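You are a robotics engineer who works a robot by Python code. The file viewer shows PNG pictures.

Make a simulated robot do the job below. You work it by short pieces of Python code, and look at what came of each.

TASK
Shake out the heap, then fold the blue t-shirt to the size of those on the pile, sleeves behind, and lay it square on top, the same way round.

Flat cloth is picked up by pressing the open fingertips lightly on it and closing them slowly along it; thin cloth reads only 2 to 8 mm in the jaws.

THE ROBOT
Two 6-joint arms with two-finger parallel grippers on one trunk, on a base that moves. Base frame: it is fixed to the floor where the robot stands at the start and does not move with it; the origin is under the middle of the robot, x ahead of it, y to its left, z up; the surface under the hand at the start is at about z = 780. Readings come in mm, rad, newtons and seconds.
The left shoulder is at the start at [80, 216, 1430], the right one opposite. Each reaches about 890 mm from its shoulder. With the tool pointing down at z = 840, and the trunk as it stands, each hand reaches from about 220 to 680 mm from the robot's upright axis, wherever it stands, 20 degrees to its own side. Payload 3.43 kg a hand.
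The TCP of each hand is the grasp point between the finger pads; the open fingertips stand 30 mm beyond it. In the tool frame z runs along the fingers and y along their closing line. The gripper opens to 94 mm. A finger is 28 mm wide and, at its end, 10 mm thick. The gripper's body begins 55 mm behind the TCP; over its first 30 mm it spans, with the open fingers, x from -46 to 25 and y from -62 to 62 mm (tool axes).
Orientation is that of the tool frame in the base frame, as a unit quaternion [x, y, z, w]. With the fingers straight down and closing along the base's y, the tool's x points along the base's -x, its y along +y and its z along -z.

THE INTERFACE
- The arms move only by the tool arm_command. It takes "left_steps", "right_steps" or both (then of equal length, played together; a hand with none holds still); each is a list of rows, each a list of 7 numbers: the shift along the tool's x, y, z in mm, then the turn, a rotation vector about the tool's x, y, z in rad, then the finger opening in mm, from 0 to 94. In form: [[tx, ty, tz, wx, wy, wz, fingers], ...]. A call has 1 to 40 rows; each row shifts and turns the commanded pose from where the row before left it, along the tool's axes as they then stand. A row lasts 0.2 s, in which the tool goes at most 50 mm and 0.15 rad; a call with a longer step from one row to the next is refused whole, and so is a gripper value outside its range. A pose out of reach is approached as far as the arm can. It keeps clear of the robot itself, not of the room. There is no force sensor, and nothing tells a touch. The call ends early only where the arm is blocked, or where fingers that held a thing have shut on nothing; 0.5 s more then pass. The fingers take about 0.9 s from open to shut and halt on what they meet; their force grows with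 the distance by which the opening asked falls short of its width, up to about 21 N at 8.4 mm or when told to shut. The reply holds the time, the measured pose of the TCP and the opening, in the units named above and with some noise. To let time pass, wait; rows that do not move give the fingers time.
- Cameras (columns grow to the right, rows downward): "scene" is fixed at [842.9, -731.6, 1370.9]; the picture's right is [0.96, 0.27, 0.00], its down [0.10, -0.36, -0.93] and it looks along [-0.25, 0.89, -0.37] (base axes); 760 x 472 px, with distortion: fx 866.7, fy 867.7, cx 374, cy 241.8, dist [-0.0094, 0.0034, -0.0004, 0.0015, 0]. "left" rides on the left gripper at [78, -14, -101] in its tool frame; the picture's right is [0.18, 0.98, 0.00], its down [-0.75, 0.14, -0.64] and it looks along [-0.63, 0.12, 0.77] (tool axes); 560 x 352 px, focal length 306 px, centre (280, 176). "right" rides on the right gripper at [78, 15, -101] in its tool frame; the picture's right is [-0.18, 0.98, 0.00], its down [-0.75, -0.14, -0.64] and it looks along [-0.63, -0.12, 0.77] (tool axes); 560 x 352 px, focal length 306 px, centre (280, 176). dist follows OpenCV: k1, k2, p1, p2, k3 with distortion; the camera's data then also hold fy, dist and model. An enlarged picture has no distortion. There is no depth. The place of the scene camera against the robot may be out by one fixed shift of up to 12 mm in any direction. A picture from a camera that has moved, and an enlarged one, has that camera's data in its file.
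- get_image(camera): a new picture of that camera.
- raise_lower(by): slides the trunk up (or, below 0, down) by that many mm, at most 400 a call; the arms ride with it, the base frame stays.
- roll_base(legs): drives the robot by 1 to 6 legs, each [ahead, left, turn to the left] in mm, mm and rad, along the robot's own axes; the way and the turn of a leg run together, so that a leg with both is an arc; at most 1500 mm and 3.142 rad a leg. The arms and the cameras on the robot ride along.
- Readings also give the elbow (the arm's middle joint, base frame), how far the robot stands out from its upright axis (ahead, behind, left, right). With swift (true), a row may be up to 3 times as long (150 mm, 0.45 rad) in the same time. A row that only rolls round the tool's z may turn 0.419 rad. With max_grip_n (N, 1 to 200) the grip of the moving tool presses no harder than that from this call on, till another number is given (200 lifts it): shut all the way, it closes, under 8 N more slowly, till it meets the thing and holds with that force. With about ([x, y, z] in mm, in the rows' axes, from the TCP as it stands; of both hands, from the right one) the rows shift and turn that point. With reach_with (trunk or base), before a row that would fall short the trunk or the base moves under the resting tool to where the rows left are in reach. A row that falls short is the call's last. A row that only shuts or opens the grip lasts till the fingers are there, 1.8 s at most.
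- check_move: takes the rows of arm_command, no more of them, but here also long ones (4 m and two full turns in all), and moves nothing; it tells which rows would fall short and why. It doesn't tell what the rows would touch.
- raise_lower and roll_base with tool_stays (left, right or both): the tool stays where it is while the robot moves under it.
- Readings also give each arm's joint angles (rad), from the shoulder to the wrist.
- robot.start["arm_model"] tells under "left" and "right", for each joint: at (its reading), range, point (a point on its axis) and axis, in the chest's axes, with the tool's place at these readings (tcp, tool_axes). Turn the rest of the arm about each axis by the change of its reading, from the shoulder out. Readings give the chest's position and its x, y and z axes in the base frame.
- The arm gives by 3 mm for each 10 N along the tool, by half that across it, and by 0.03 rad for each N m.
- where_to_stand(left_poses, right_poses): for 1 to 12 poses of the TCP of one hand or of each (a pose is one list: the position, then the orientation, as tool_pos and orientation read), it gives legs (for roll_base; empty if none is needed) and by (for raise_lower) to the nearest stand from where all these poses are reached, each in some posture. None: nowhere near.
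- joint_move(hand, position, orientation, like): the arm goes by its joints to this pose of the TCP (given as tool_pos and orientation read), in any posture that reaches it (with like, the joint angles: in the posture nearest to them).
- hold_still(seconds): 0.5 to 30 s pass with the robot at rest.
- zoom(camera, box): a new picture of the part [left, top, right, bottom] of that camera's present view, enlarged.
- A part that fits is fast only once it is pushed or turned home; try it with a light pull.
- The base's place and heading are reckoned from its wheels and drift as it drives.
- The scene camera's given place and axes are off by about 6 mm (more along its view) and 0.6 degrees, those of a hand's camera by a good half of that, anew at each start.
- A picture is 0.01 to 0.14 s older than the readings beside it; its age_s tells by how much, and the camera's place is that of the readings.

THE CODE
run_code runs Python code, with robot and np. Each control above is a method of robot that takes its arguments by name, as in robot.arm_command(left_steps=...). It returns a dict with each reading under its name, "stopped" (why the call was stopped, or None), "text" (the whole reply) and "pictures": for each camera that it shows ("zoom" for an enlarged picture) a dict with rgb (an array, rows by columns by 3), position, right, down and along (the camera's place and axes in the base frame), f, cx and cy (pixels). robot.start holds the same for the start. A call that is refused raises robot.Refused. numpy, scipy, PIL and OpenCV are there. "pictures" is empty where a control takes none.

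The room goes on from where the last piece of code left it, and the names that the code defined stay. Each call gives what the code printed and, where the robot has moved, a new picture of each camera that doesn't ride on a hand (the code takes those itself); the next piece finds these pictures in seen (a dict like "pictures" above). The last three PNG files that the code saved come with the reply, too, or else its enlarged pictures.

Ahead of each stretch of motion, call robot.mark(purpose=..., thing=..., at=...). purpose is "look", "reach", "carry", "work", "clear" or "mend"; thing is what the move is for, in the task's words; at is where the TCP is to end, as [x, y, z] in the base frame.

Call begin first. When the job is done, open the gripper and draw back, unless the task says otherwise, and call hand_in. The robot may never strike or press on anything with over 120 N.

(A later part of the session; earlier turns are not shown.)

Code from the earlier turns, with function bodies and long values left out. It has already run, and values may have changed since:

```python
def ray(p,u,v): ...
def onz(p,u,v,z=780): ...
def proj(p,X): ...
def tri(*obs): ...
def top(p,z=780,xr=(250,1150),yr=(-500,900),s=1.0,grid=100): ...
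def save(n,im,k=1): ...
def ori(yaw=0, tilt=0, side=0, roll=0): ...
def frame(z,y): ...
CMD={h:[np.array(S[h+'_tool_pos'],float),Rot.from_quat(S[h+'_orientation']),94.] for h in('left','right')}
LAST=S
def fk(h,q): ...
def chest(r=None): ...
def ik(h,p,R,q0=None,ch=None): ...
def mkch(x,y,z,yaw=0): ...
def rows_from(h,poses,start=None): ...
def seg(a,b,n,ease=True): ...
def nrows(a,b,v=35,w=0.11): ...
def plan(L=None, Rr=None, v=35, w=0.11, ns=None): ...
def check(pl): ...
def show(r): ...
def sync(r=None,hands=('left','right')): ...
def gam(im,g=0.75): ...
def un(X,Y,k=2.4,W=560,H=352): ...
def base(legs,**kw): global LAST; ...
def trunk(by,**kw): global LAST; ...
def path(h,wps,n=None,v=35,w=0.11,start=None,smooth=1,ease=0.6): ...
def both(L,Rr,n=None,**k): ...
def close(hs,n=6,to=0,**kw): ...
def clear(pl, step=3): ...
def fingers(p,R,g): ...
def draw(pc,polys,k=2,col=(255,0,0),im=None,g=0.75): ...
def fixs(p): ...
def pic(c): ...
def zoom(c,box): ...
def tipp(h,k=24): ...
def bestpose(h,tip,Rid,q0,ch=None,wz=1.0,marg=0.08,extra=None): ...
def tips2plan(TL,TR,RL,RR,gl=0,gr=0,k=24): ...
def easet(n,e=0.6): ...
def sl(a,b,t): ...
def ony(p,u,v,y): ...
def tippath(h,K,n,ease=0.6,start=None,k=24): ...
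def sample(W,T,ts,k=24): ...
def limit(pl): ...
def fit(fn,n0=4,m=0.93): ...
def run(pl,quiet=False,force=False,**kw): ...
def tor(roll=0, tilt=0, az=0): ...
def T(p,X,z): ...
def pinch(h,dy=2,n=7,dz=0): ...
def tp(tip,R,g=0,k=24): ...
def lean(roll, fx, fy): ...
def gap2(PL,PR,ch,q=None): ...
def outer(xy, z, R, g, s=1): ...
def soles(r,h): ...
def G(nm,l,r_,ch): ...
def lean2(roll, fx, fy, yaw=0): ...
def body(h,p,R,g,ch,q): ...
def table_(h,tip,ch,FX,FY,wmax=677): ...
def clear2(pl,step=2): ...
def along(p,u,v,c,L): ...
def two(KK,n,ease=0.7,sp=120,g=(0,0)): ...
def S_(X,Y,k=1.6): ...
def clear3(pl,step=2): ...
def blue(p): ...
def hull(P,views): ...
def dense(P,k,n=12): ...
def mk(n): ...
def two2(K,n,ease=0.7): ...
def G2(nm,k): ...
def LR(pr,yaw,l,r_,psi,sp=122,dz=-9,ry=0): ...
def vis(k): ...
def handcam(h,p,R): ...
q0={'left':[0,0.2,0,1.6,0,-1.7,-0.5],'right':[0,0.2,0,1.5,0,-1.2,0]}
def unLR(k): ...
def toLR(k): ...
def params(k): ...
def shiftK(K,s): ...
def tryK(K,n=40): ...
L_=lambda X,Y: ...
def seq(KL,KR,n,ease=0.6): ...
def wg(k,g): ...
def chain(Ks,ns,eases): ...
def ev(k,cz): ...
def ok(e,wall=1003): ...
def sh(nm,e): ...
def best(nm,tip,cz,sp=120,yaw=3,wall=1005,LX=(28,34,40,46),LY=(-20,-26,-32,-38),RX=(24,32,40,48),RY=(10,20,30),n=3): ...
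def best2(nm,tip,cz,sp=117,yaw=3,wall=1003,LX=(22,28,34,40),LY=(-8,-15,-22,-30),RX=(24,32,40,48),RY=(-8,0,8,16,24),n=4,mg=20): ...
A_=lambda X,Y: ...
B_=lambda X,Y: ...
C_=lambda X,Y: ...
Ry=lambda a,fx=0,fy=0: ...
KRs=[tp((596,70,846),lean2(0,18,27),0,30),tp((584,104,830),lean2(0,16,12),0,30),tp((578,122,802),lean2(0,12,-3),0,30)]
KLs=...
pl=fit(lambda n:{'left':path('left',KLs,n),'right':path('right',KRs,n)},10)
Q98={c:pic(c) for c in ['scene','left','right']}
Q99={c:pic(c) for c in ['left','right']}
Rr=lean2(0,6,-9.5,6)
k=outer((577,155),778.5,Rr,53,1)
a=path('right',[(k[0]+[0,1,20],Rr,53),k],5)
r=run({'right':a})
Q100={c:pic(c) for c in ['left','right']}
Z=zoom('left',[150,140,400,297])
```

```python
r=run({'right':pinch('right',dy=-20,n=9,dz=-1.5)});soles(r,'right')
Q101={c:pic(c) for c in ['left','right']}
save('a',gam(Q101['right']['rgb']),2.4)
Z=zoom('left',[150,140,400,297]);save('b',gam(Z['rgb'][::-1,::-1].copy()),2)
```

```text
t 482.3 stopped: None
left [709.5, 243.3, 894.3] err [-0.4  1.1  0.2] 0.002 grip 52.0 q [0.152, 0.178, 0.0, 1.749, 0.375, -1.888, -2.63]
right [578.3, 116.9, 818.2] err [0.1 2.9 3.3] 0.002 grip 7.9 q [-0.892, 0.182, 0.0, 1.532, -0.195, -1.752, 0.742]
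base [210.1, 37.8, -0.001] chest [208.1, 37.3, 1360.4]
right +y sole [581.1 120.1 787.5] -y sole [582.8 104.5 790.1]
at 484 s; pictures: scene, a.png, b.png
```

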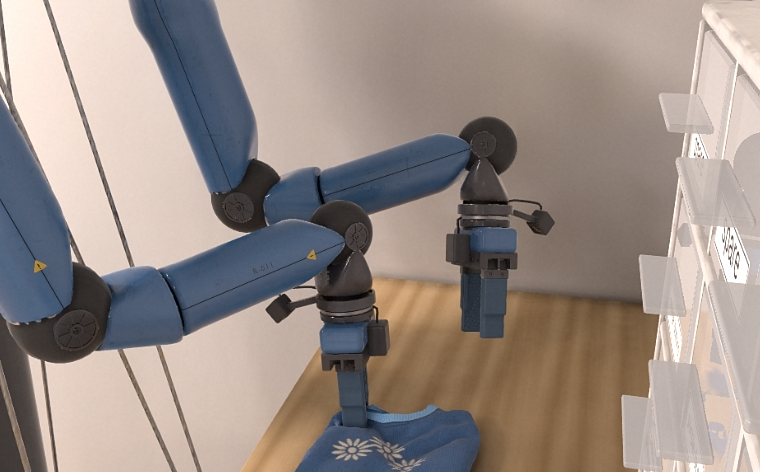

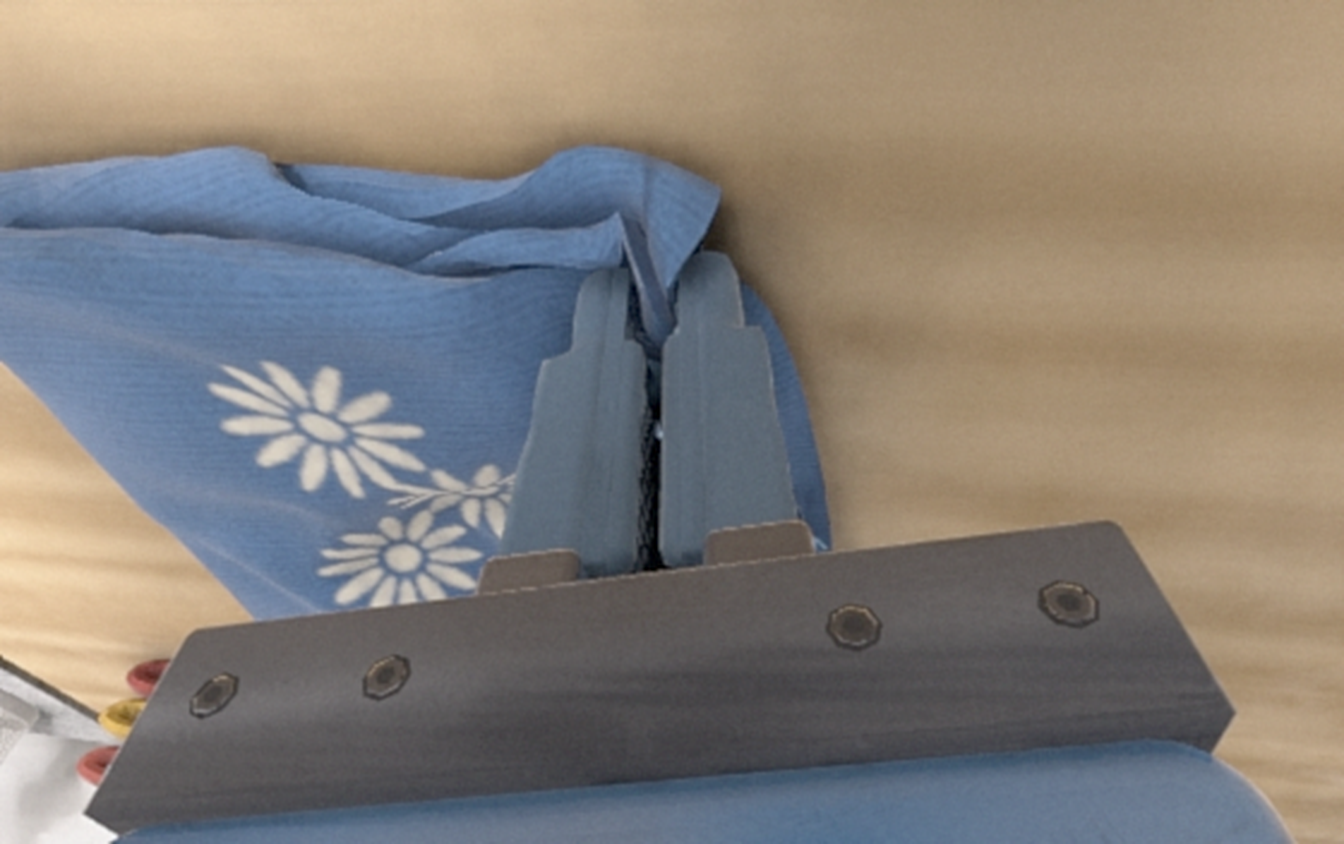

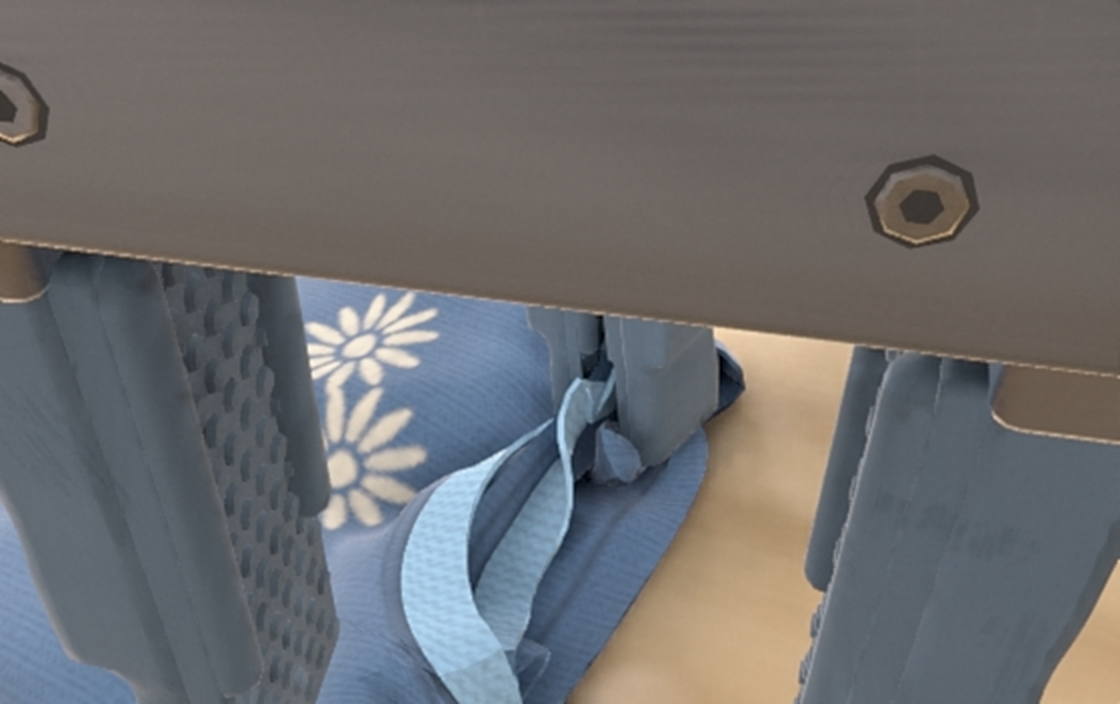

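```python
print(tipp('right',30))
kR=tp((581,114,803),lean2(0,16,24,5),0,30)
Rl=lean2(-176,2,-8,0)
kL=outer((700,169),779,Rl,56,-1)
G2('Lp',(kL,kR))
kLh=(kL[0]+[2,8,42],lean2(-172,2,-12),56)
G2('Lh',(kLh,kR))
robot.mark(purpose='reach',thing='blue t-shirt, open end far corner',at=kLh[0].round().tolist())
KRs=[tp((581,112,797),lean2(0,9,0,6),0,30),kR]
KLs=[tp((712,222,862),lean2(-154,4,-19),53,30),kLh]
pl=fit(lambda n:seq(KLs,KRs,n),8)
print(len(pl['left']));clear2(pl,2)
```

```text
[581.7939137 109.3889579 785.4999517]
Lp       gap  49 xmax  808 zminL  859 zminR  852 yminR -234 err 0.0 0.0 wd 538 467 [-0.19  0.16  0.    1.55  0.13 -1.65 -2.86] [-0.69 -0.13  0.    1.86  0.18 -1.26  0.65]
Lh       gap  73 xmax  808 zminL  897 zminR  852 yminR -234 err 0.0 0.0 wd 512 467 [-0.13  0.16  0.    1.67  0.21 -1.77 -2.81] [-0.69 -0.13  0.    1.86  0.18 -1.26  0.65]
8
gaps [55. 78. 82. 75. 73.] xmax 808 ymin -234 err 0.0 0.0 wdL 512
at 484 s; pictures: none, as the robot has not moved
```

```python
r=run(pl)
Q102={c:pic(c) for c in ['left','right']}
save('a',gam(Q102['left']['rgb'][::-1,::-1].copy()),2.4)
save('b',gam(Q102['right']['rgb']),2)
save('c',np.hstack([gam(top(Q102['left'],788,(520,760),(20,200),3.2,20)),gam(top(Q102['right'],788,(520,760),(20,200),3.2,20))]))
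```

```text
t 488.8 stopped: None
left [703.1, 153.9, 855.0] err [ 0.2  0.4 -0.4] 0.006 grip 55.1 q [-0.133, 0.161, 0.0, 1.674, 0.208, -1.77, -2.819]
right [573.8, 101.8, 829.6] err [0.  0.2 0.3] 0.004 grip 6.8 q [-0.696, -0.133, 0.0, 1.862, 0.173, -1.265, 0.651]
base [210.1, 37.8, -0.001] chest [208.7, 36.8, 1360.3]
at 489 s; pictures: scene, a.png, b.png, c.png
```

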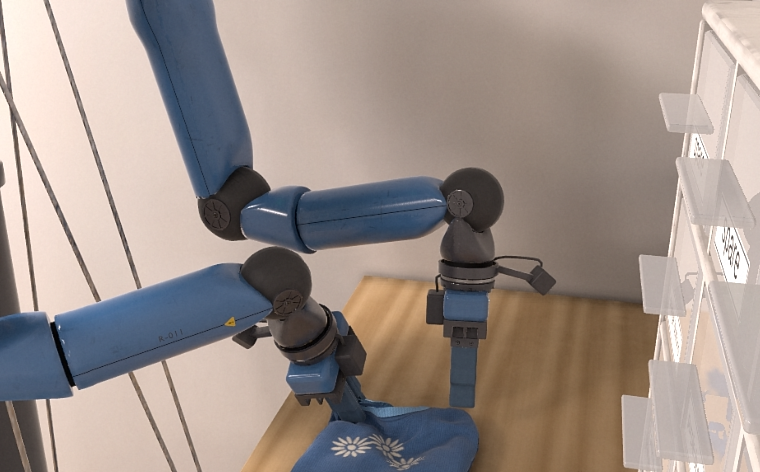

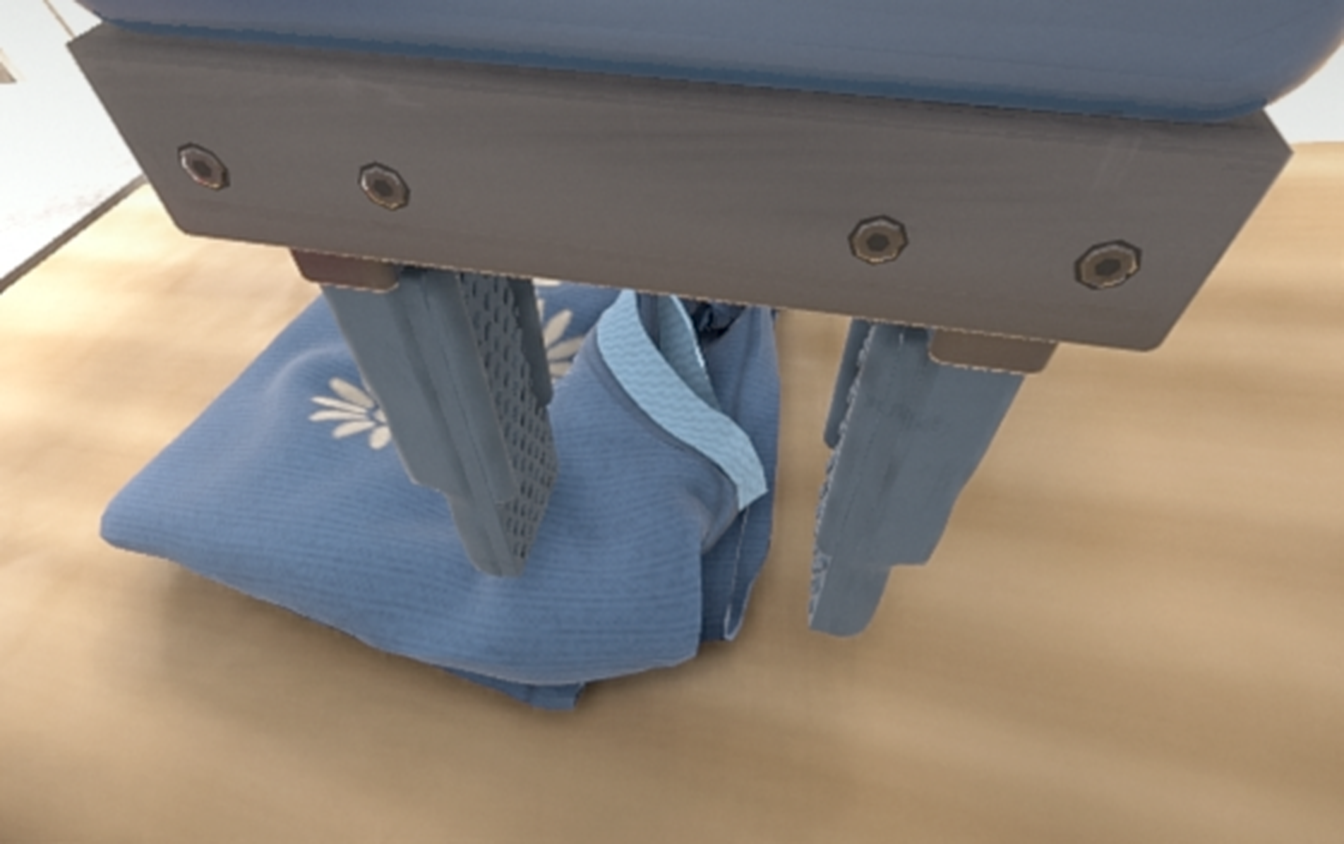

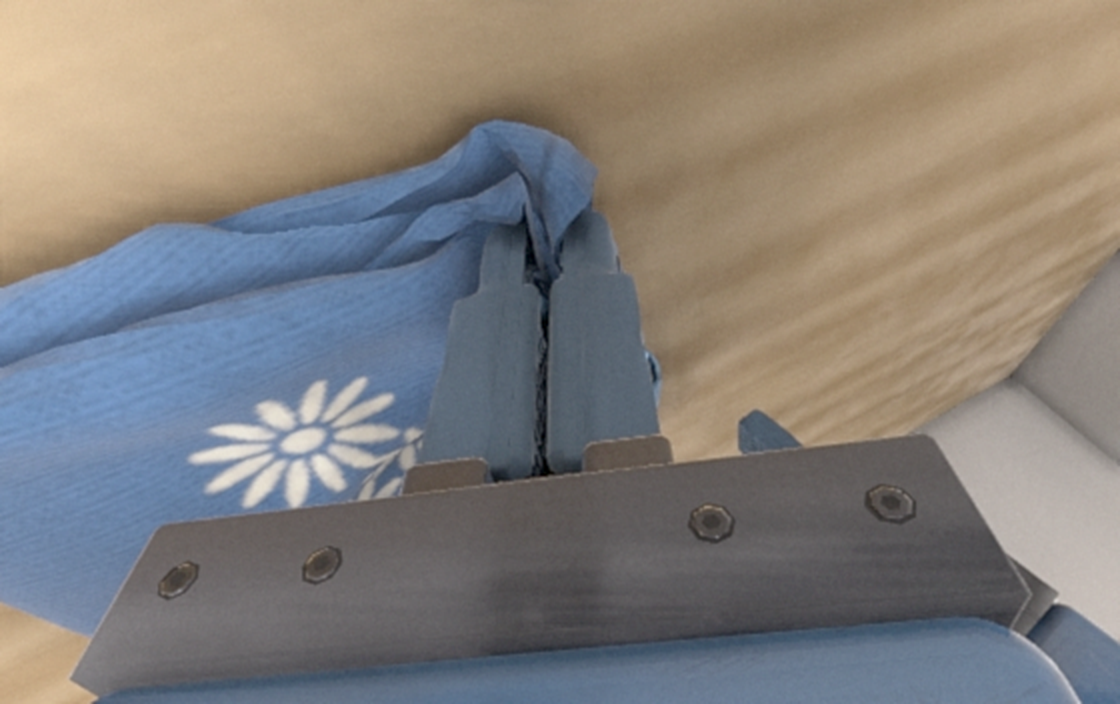

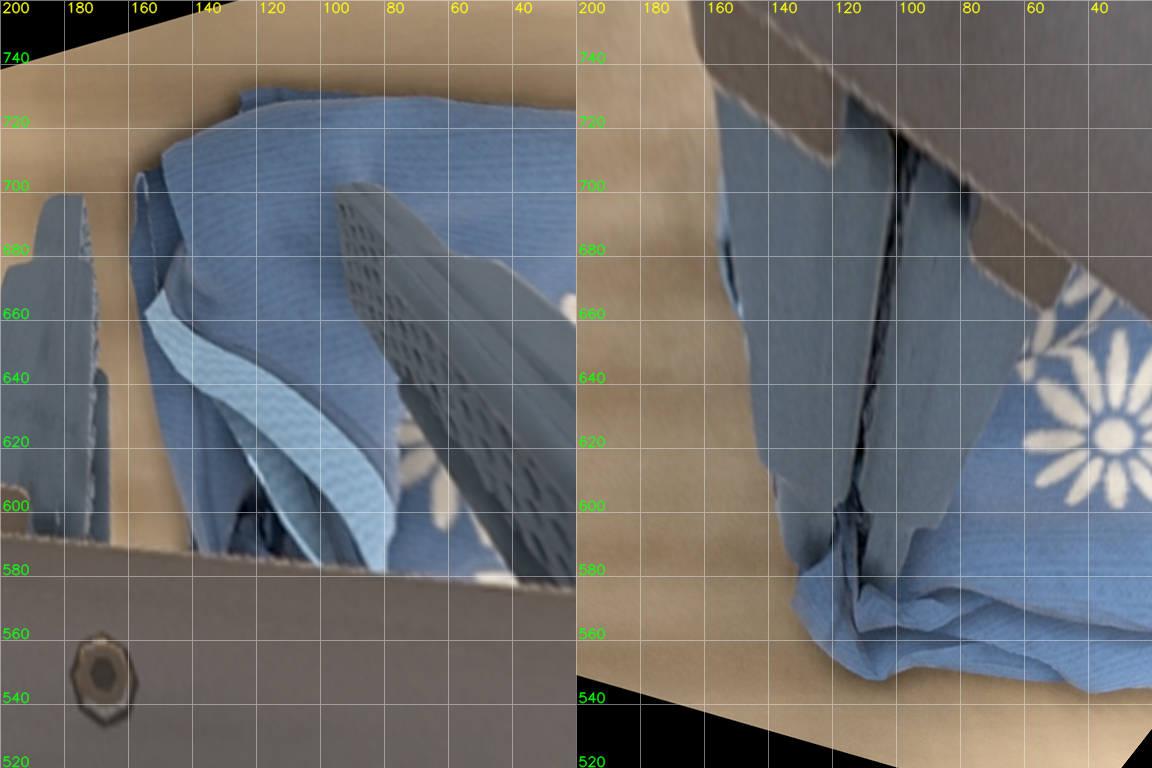

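```python
Rl=lean2(-180,0,-10,5)
kL=outer((696,164),778.8,Rl,54,-1)
print(kL[0],(kL[0]+Rl.apply([0,32,30])).round(1),(kL[0]+Rl.apply([0,-32,30])).round(1),(kL[0]+Rl.apply([0,27,30])).round(1))
G2('Lp',(kL,CMD['right']))
robot.mark(purpose='reach',thing='blue t-shirt, open end far corner',at=kL[0].round().tolist())
a=path('left',[(kL[0]+[0,2,22],Rl,54),kL],5)
r=run({'left':a});soles(r,'left')
Q103={c:pic(c) for c in ['left']}
save('a',gam(Q103['left']['rgb'][::-1,::-1].copy()),2.4)
```

```text
[697.8634215  142.70099474 813.90097428] [701.1 106.1 789.9] [695.6 168.9 778.8] [700.6 111.  789. ]
Lp       gap  51 xmax  807 zminL  858 zminR  852 yminR -235 err 0.0 0.0 wd 537 467 [-0.18  0.16  0.    1.56  0.17 -1.66 -2.85] [-0.69 -0.13  0.    1.86  0.17 -1.26  0.65]
t 490.0 stopped: None
left [697.9, 143.7, 815.7] err [0.  1.  1.8] 0.005 grip 55.1 q [-0.173, 0.155, 0.0, 1.56, 0.175, -1.669, -2.855]
right [573.7, 101.9, 829.6] err [-0.1  0.3  0.3] 0.004 grip 6.8 q [-0.696, -0.133, 0.0, 1.862, 0.171, -1.265, 0.653]
base [210.1, 37.8, -0.001] chest [208.3, 36.8, 1360.5]
left +y sole [701.1 107.5 791.8] -y sole [695.5 169.3 780.6]
at 490 s; pictures: scene, a.png
```

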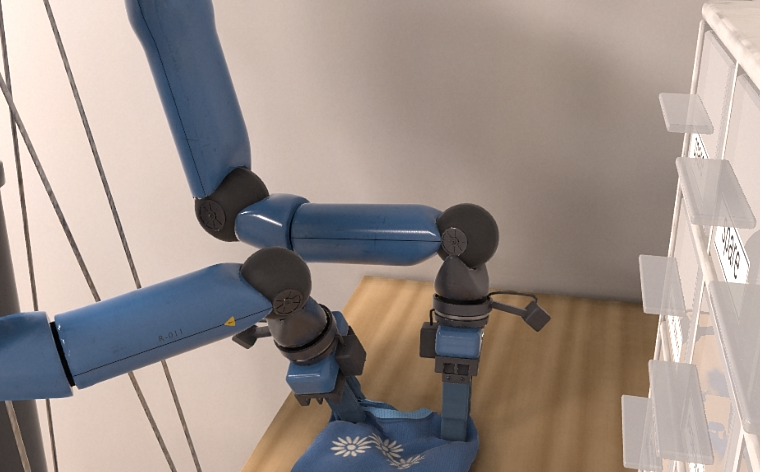

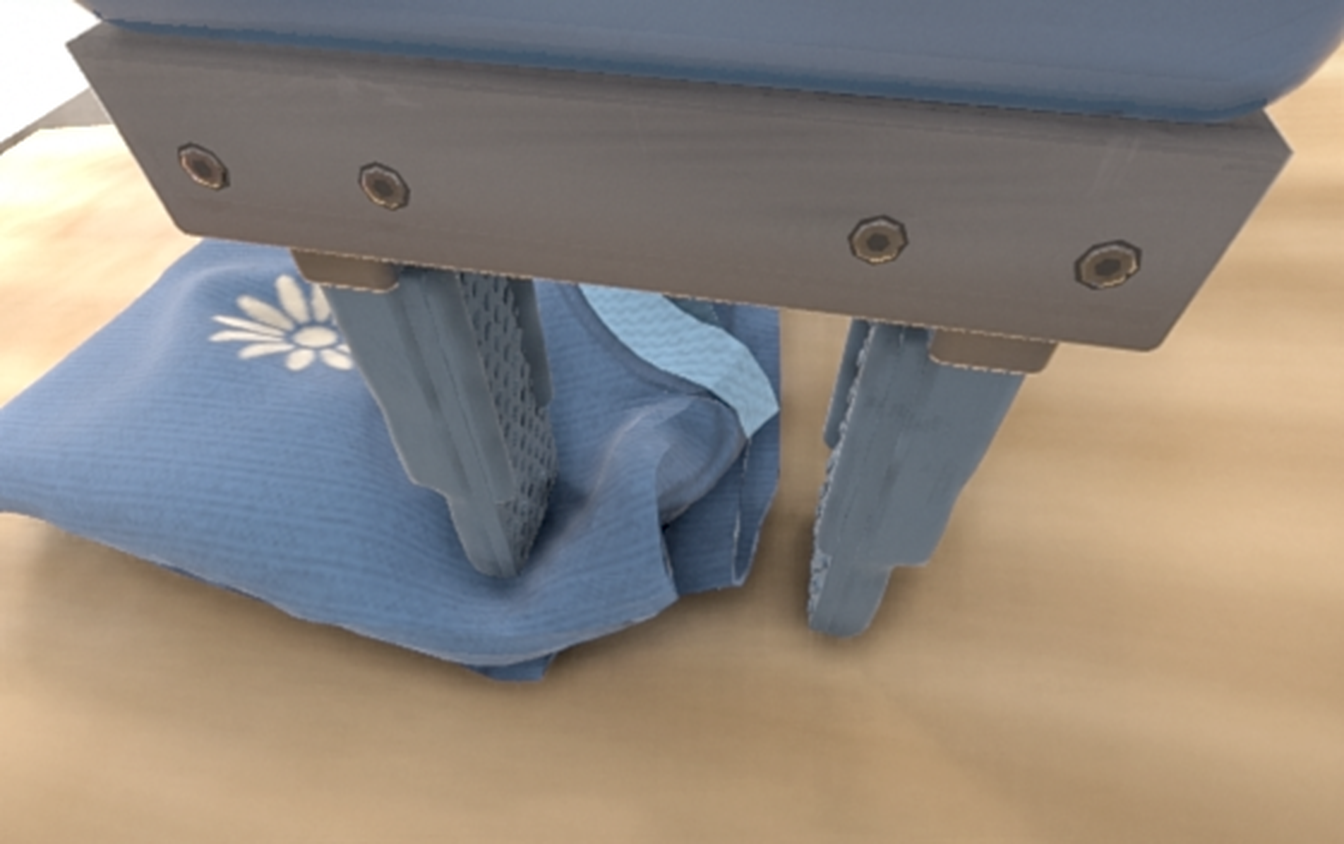

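```python
ip=kL[0]+Rl.apply([0,27,30])
rows=[]
gs=np.linspace(54,0,11)[1:]
for i,g in enumerate(gs):
    ge=max(g,10);zi=789-2.5*min(1,(i+1)/4)
    th=min(19,max(8,np.degrees(np.arcsin((zi-778.3)/(ge+6)))))
    Rr=lean2(-180,0,-th,5)
    p=np.array([ip[0],ip[1],zi])-Rr.apply([0,ge/2,30])
    rows.append([p,Rr,float(g)]);print(round(g),round(th,1),(p+Rr.apply([0,-ge/2-5,30])).round(1))
rows.append(list(rows[-1]))
print(limit({'left':rows}));G2('e',(rows[-1],CMD['right']))
r=run({'left':rows});soles(r,'left')
Q104={c:pic(c) for c in ['left']}
save('a',gam(Q104['left']['rgb'][::-1,::-1].copy()),2.4)
```

```text
49 10.6 [696.  163.5 778.5]
43 11.1 [696.5 158.1 778.5]
38 11.6 [697.  152.8 778.5]
32 12.3 [697.5 147.4 778.5]
27 14.4 [697.9 141.9 778.5]
22 17.3 [698.4 136.3 778.6]
16 19 [698.9 131.  779.6]
11 19 [699.3 125.9 781.4]
5 19 [699.4 125.2 781.6]
0 19 [699.4 125.2 781.6]
0.3369324279226498
e        gap  57 xmax  807 zminL  847 zminR  852 yminR -235 err 0.0 0.0 wd 541 467 [-0.14  0.15  0.    1.54  0.32 -1.6  -2.88] [-0.69 -0.13  0.    1.86  0.18 -1.26  0.65]
t 500.3 stopped: None
left [699.6, 126.6, 814.8] err [0.2 1.1 1.6] 0.001 grip 8.3 q [-0.141, 0.147, 0.0, 1.545, 0.323, -1.609, -2.883]
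right [573.4, 101.9, 829.6] err [-0.4  0.3  0.3] 0.004 grip 6.8 q [-0.696, -0.133, 0.0, 1.862, 0.171, -1.265, 0.653]
base [210.1, 37.8, -0.001] chest [207.9, 37.0, 1360.3]
left +y sole [701.1 109.2 789.1] -y sole [699.8 124.5 783.8]
at 500 s; pictures: scene, a.png
```

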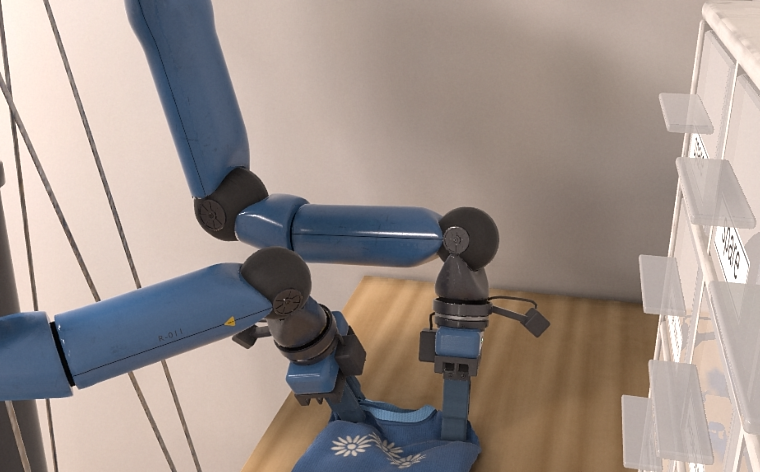

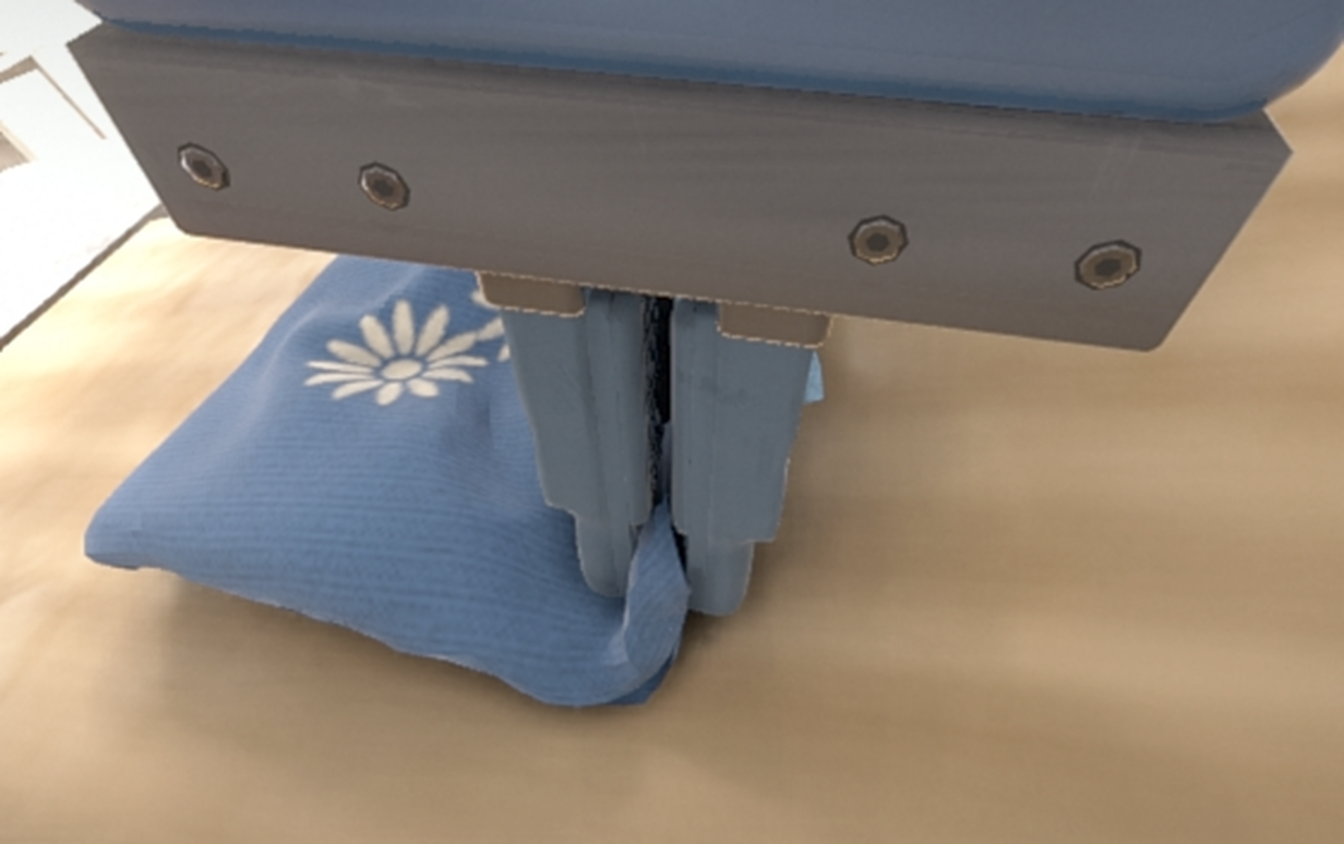

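```python
q0['left']=np.array(LAST['left_joint angles']);q0['right']=np.array(LAST['right_joint angles'])
for cz in (1360,1420):
    best2('A',(600,-70,1000),cz,sp=122,LX=(28,34,40,48),RX=(32,40,48,56),n=2)
    best2('B',(680,-130,1040),cz,sp=122,LX=(28,34,40,48),RX=(32,40,48,56),n=2)
    best2('C',(857,-190,1036),cz,sp=122,LX=(28,34,40,48),n=2)
    best2('D',(853,-80,950),cz,sp=122,n=2)
    best2('E',(848,-15,846),cz,sp=122,LY=(-15,-22,-30,-36),n=3)
```

```text
A 1360 [((28, -15), (56, -8), 21, 447), ((28, -22), (48, -8), 24, 435)]
B 1360 [((28, -15), (56, -8), 25, 531), ((28, -22), (48, -8), 27, 518)]
C 1360 [((34, -30), (40, -8), 30, 671), ((34, -30), (32, 0), 24, 671)]
D 1360 [((34, -8), (48, 0), 21, 669), ((34, -8), (40, 8), 22, 669)]
E 1360 [((34, -22), (48, -8), 26, 669), ((34, -30), (40, -8), 22, 668), ((34, -22), (40, 0), 28, 669)]
A 1420 [((28, -8), (56, -8), 25, 485), ((28, -15), (48, -8), 25, 472)]
B 1420 [((28, -8), (56, -8), 29, 563), ((28, -15), (48, -8), 27, 548)]
C 1420 []
D 1420 [((34, -30), (40, -8), 32, 670), ((34, -30), (32, 0), 24, 670)]
E 1420 []
at 500 s; pictures: none, as the robot has not moved
```

```python
K1=LR((582,100,848),3,(10,-20),(20,18),0,sp=121,dz=-3)
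K2=LR((585,25,925),3,(20,-21),(29,12),0,sp=122,dz=0)
K3=LR((596,-55,1000),3,(27,-22),(40,6),0,sp=122,dz=0)
K3b=LR((632,-105,1040),3,(30,-24),(42,4),0,sp=122,dz=0)
K4=LR((760,-175,1044),3,(32,-28),(36,4),0,sp=122,dz=0)
K5=LR((857,-192,1040),3,(34,-30),(32,4),0,sp=122,dz=0)
for nm,k in (('K1',K1),('K2',K2),('K3',K3),('K3b',K3b),('K4',K4),('K5',K5)): G2(nm,k)
pl=fit(lambda n:two2([K1,K2],n),8)
clear2(pl,2);check(pl)
```

```text
K1       gap  44 xmax  785 zminL  902 zminR  902 yminR -236 err 0.0 0.0 wd 480 427 [-0.18  0.07  0.    1.81  0.29 -1.62 -2.82] [-0.76 -0.14  0.    2.02 -0.   -1.42  0.76]
K2       gap  39 xmax  761 zminL  955 zminR  952 yminR -260 err 0.0 0.0 wd 431 338 [-0.41  0.1   0.    2.    0.15 -1.62 -2.57] [-0.7  -0.24  0.    2.33 -0.14 -1.57  0.66]
K3       gap  33 xmax  752 zminL  970 zminR  957 yminR -269 err 0.0 7.0 wd 426 268 [-0.62  0.25  0.    2.02 -0.02 -1.67 -2.38] [-0.56 -0.32  0.    2.57 -0.24 -1.58  0.45]
K3b      gap  30 xmax  779 zminL  995 zminR  949 yminR -235 err 0.0 22.4 wd 460 268 [-0.67  0.41  0.    1.89 -0.07 -1.64 -2.33] [-0.29 -0.18  0.    2.57 -0.11 -1.66  0.21]
K4       gap  31 xmax  900 zminL 1068 zminR  964 yminR -250 err 0.0 0.0 wd 589 360 [-0.62  0.73  0.    1.29 -0.02 -1.3  -2.32] [ 0.05  0.19  0.    2.26  0.12 -1.83 -0.01]
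K5       gap  26 xmax  991 zminL 1066 zminR 1002 yminR -267 err 0.0 0.0 wd 671 464 [-0.56  1.06  0.    0.6   0.02 -0.89 -2.37] [ 0.07  0.45  0.    1.87  0.13 -1.77 -0.05]
gaps [55. 46. 42. 39. 39.] xmax 803 ymin -260 err 0.0 0.0 wdL 530
8 rows; every row is in reach
at 500 s; pictures: scene
```

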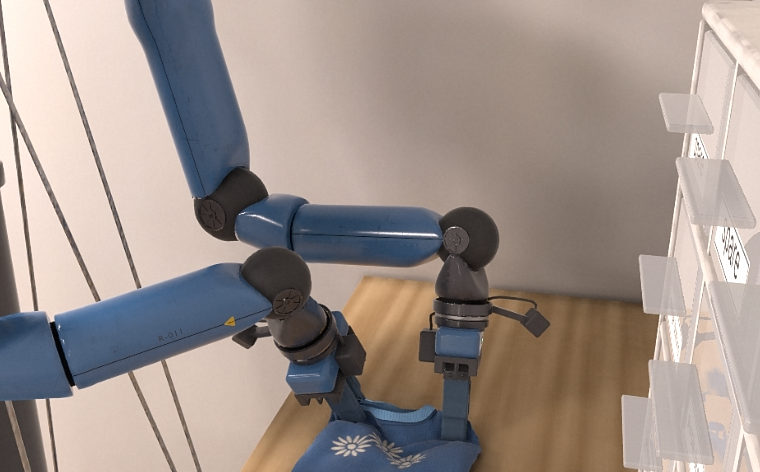

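```python
K2=LR((590,30,922),3,(18,-22),(25,14),0,sp=122,dz=0)
robot.mark(purpose='carry',thing='blue t-shirt',at=K2[0][0].round().tolist())
pl=fit(lambda n:two2([K1,K2],n),10)
clear2(pl,2)
r=run(pl)
Q105={c:pic(c) for c in ['scene','left','right']}
save('a',np.vstack([gam(Q105['left']['rgb'][::-1,::-1].copy()),gam(Q105['right']['rgb'])]),1.8)
Z=zoom('scene',[250,290,540,472]);save('b',gam(Z['rgb']),1.6)
```

```text
gaps [55. 49. 44. 44. 45. 44.] xmax 804 ymin -248 err 0.0 0.0 wdL 533
t 502.8 stopped: None
left [701.4, 47.7, 948.7] err [-0.6  1.1  0.2] 0.006 grip 7.0 q [-0.367, 0.11, 0.0, 1.979, 0.206, -1.639, -2.599]
right [577.8, 23.0, 947.9] err [ 0.1  0.2 -0.5] 0.002 grip 6.7 q [-0.644, -0.199, 0.0, 2.306, -0.054, -1.613, 0.627]
base [210.1, 37.8, -0.001] chest [208.5, 36.8, 1360.3]
at 503 s; pictures: scene, a.png, b.png
```

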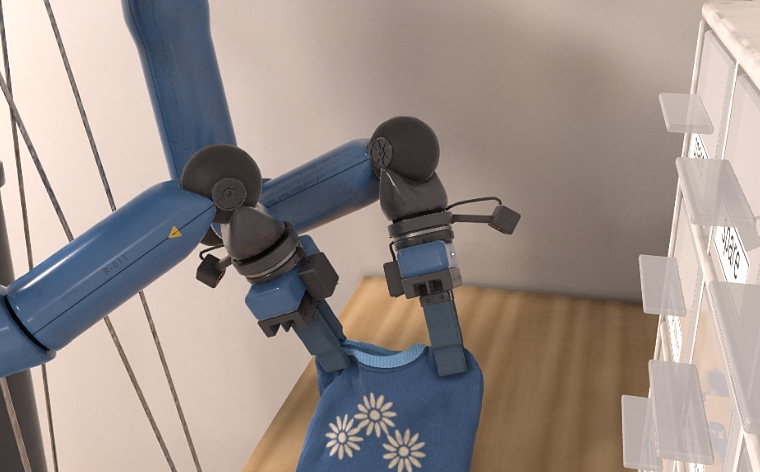

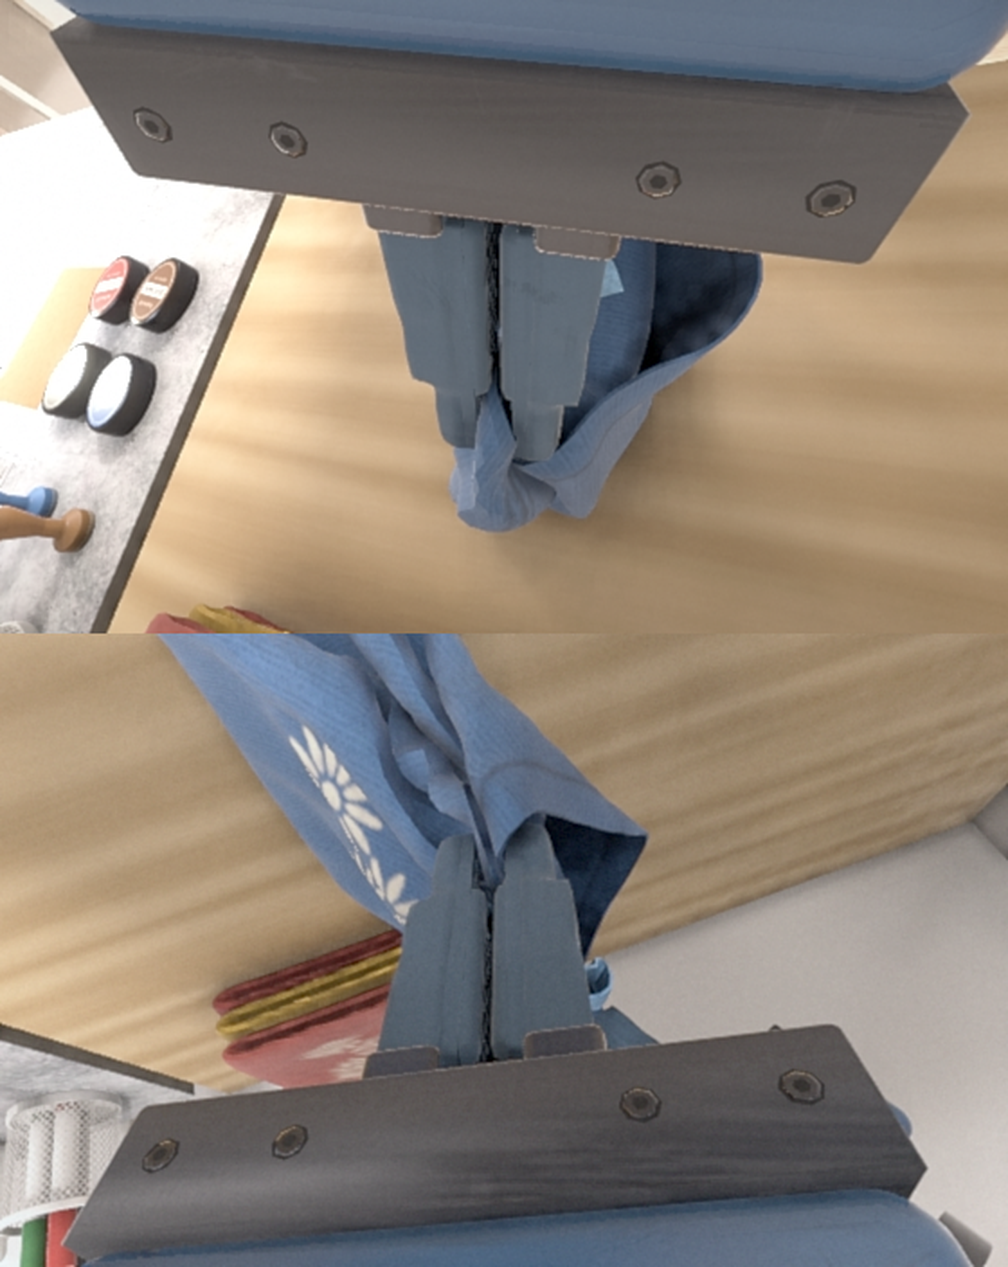

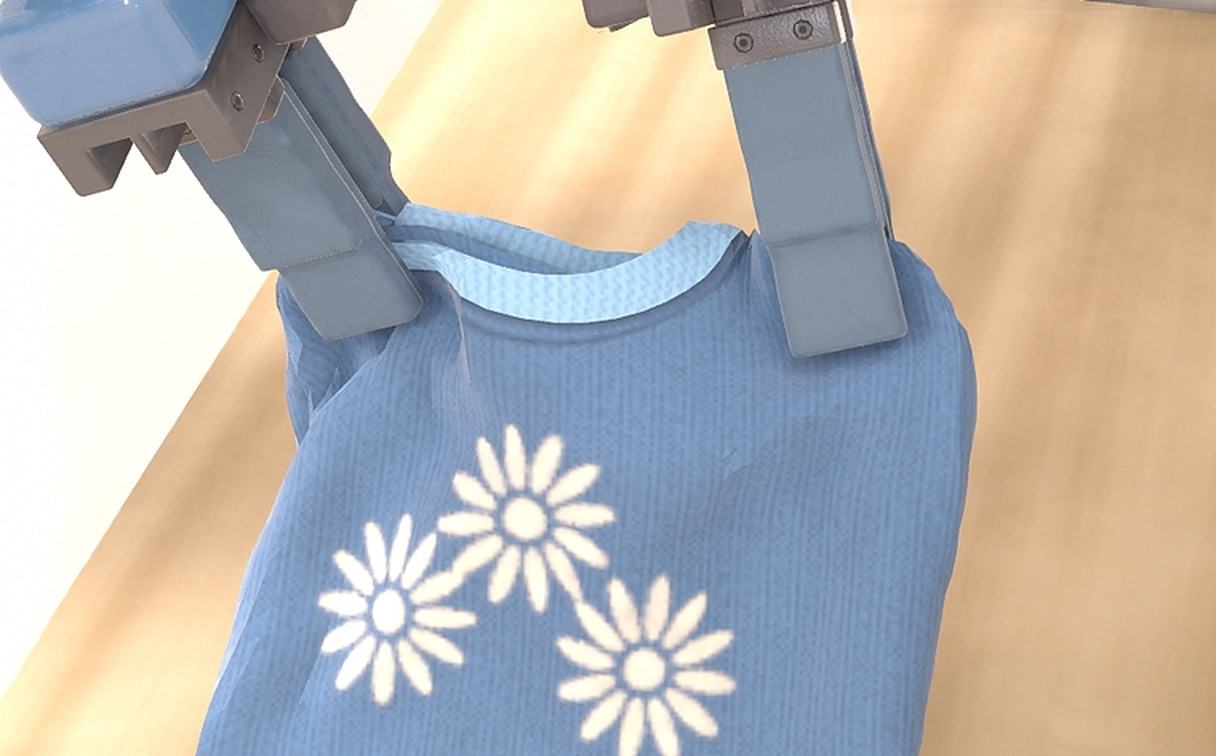

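```python
K3=LR((622,-40,995),3,(23,-24),(28,12),0,sp=122,dz=0)
K3b=LR((660,-85,1040),3,(26,-26),(28,10),0,sp=122,dz=0)
K4=LR((760,-165,1046),3,(31,-28),(30,8),0,sp=122,dz=0)
K5=LR((855,-192,1042),3,(34,-30),(30,7),0,sp=122,dz=0)
for nm,k in (('K3',K3),('K3b',K3b),('K4',K4),('K5',K5)): G2(nm,k)
pl=fit(lambda n:two2([K3,K3b],n),10)
clear2(pl,2);check(pl)
```

```text
K3       gap  41 xmax  789 zminL  976 zminR  948 yminR -229 err 0.0 0.0 wd 445 293 [-0.51  0.29  0.    1.95  0.11 -1.68 -2.45] [-0.38 -0.11  0.    2.48  0.02 -1.84  0.39]
K3b      gap  38 xmax  818 zminL 1002 zminR  952 yminR -227 err 0.0 5.2 wd 474 294 [-0.56  0.45  0.    1.83  0.07 -1.66 -2.39] [-0.2   0.05  0.    2.48  0.09 -2.01  0.25]
K4       gap  32 xmax  903 zminL 1065 zminR  973 yminR -248 err 0.0 0.0 wd 584 375 [-0.6   0.72  0.    1.32  0.   -1.33 -2.35] [ 0.05  0.27  0.    2.21  0.19 -1.95  0.05]
K5       gap  24 xmax  989 zminL 1068 zminR 1006 yminR -273 err 0.0 0.0 wd 669 469 [-0.56  1.05  0.    0.64  0.02 -0.92 -2.37] [ 0.09  0.47  0.    1.85  0.18 -1.81 -0.02]
gaps [44. 43. 42. 40. 39. 38.] xmax 818 ymin -247 err 0.0 5.2 wdL 474
10 rows; right hand would fall short: row 10 (row 10: joint 5 at its end (1 is at the shoulder); short by 6.0 mm and 0.0 rad; the last pose is in reach with the trunk moved by 50.0 mm; with reach_with the robot looks for a place from which the rows are in reach)
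at 503 s; pictures: scene
```

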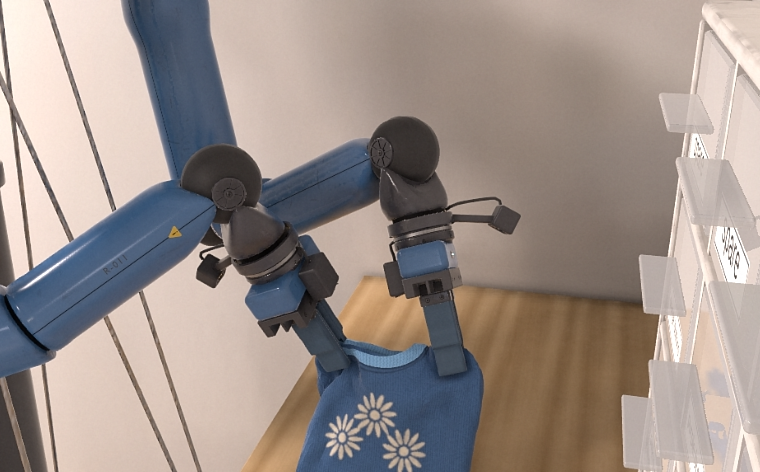

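```python
K3b=LR((662,-70,1040),3,(26,-25),(32,9),0,sp=122,dz=0)
G2('K3b',K3b)
robot.mark(purpose='carry',thing='blue t-shirt',at=K3b[0][0].round().tolist())
pl=fit(lambda n:two2([K3,K3b],n),11)
clear2(pl,2)
r=run(pl)
Q106={c:pic(c) for c in ['scene','left','right']}
save('a',np.vstack([gam(Q106['left']['rgb'][::-1,::-1].copy()),gam(Q106['right']['rgb'])]),1.8)
Z=zoom('scene',[270,200,660,472]);save('b',gam(Z['rgb']),1.6)
```

```text
K3b      gap  35 xmax  820 zminL 1001 zminR  951 yminR -227 err 0.0 0.0 wd 470 290 [-0.54  0.44  0.    1.85  0.07 -1.68 -2.42] [-0.28  0.03  0.    2.49  0.01 -1.95  0.28]
gaps [44. 43. 42. 40. 36. 35. 35.] xmax 820 ymin -247 err 0.0 0.0 wdL 470
t 505.9 stopped: None
left [770.2, -51.3, 1064.5] err [0.1 1.6 0.1] 0.007 grip 7.0 q [-0.532, 0.44, 0.0, 1.857, 0.079, -1.679, -2.421]
right [647.4, -74.0, 1063.5] err [ 1.1  0.8 -1.6] 0.005 grip 6.5 q [-0.283, 0.03, 0.0, 2.491, 0.01, -1.946, 0.281]
base [210.1, 37.8, -0.001] chest [209.0, 36.9, 1360.3]
at 507 s; pictures: scene, a.png, b.png
```

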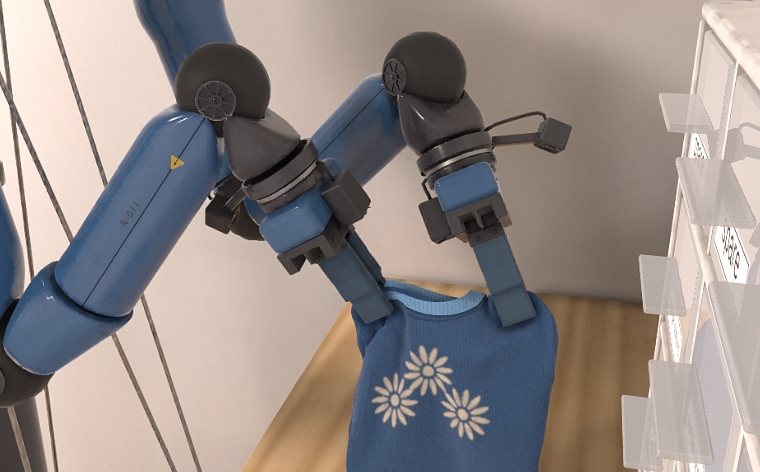

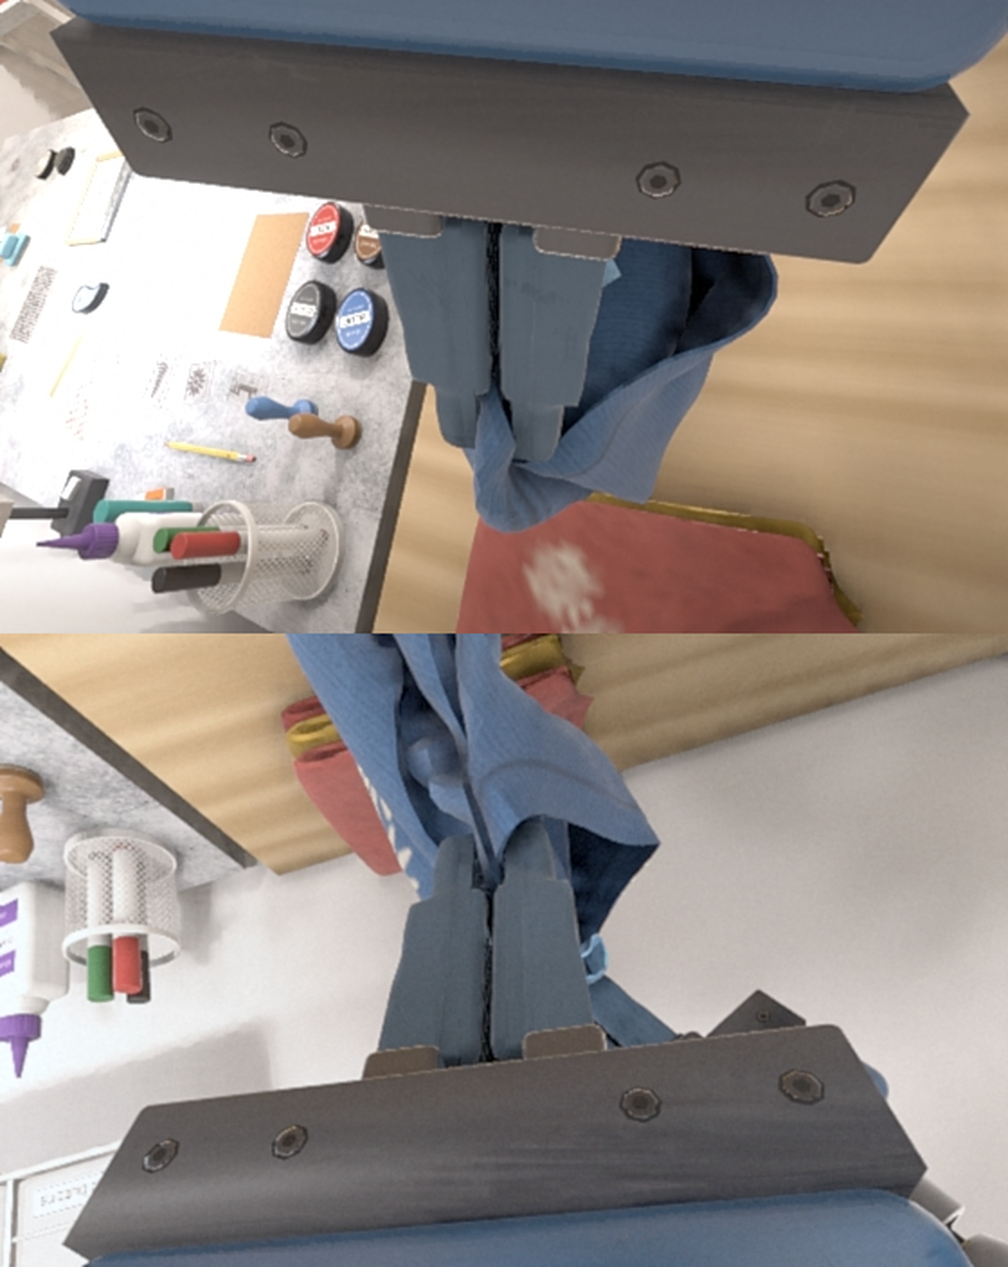

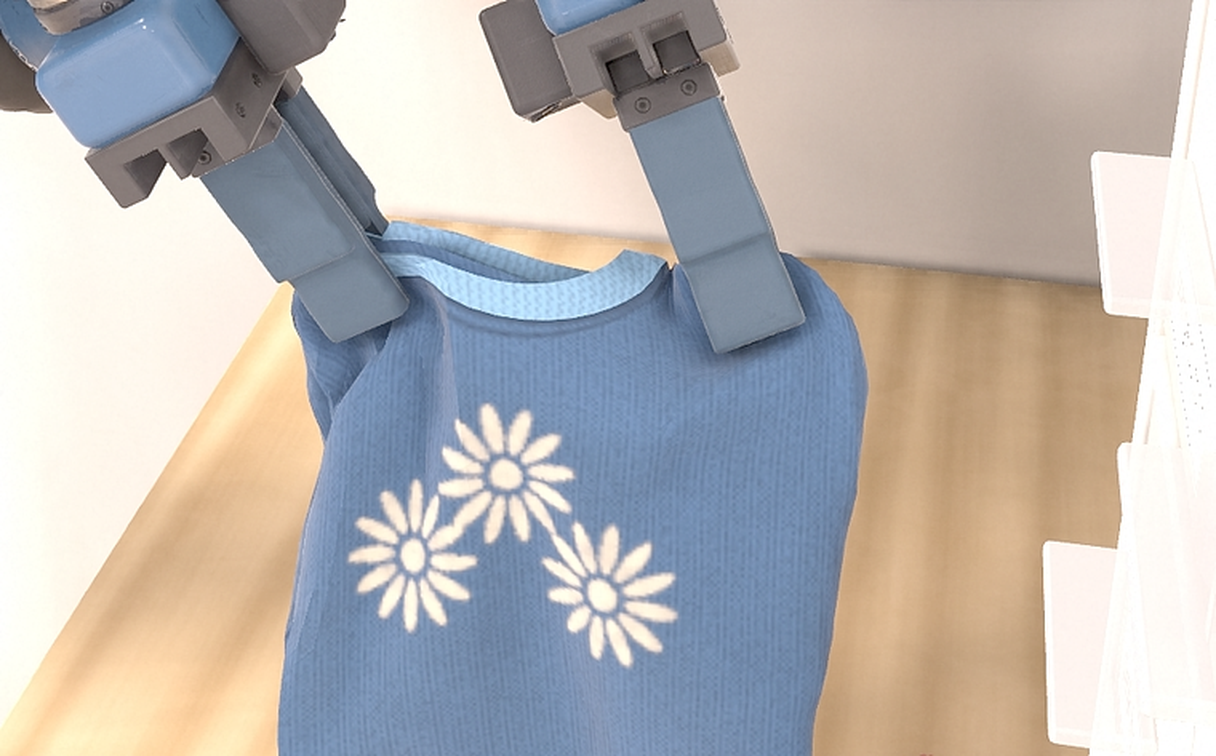

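```python
for nm,(u,v) in dict(nearTop=(293,300),nearMid=(300,560),nearLow=(278,750),farTop=(865,380),farMid=(840,560),farLow=(813,750),neckF=(630,252),neckN=(390,225),collar=(530,320),tipR=(370,330),tipL=(762,340)).items():
    print(nm,np.round(ony(Z,u/1.6,v/1.6,-78)))
print(tipp('left',30),tipp('right',30))
save('c',np.hstack([gam(top(Q106['left'],828,(760,1060),(-260,80),2,20)),gam(top(Q106['right'],828,(760,1060),(-260,80),2,20))]))
```

```text
nearTop [ 638.  -78. 1039.]
nearMid [639. -78. 944.]
nearLow [631. -78. 867.]
farTop [ 815.  -78. 1036.]
farMid [813. -78. 974.]
farLow [809. -78. 903.]
neckF [ 744.  -78. 1069.]
neckN [ 669.  -78. 1069.]
collar [ 714.  -78. 1042.]
tipR [ 663.  -78. 1032.]
tipL [ 784.  -78. 1045.]
[ 783.83280324  -63.61501334 1040.        ] [ 662.  -70. 1040.]
at 507 s; pictures: c.png
```

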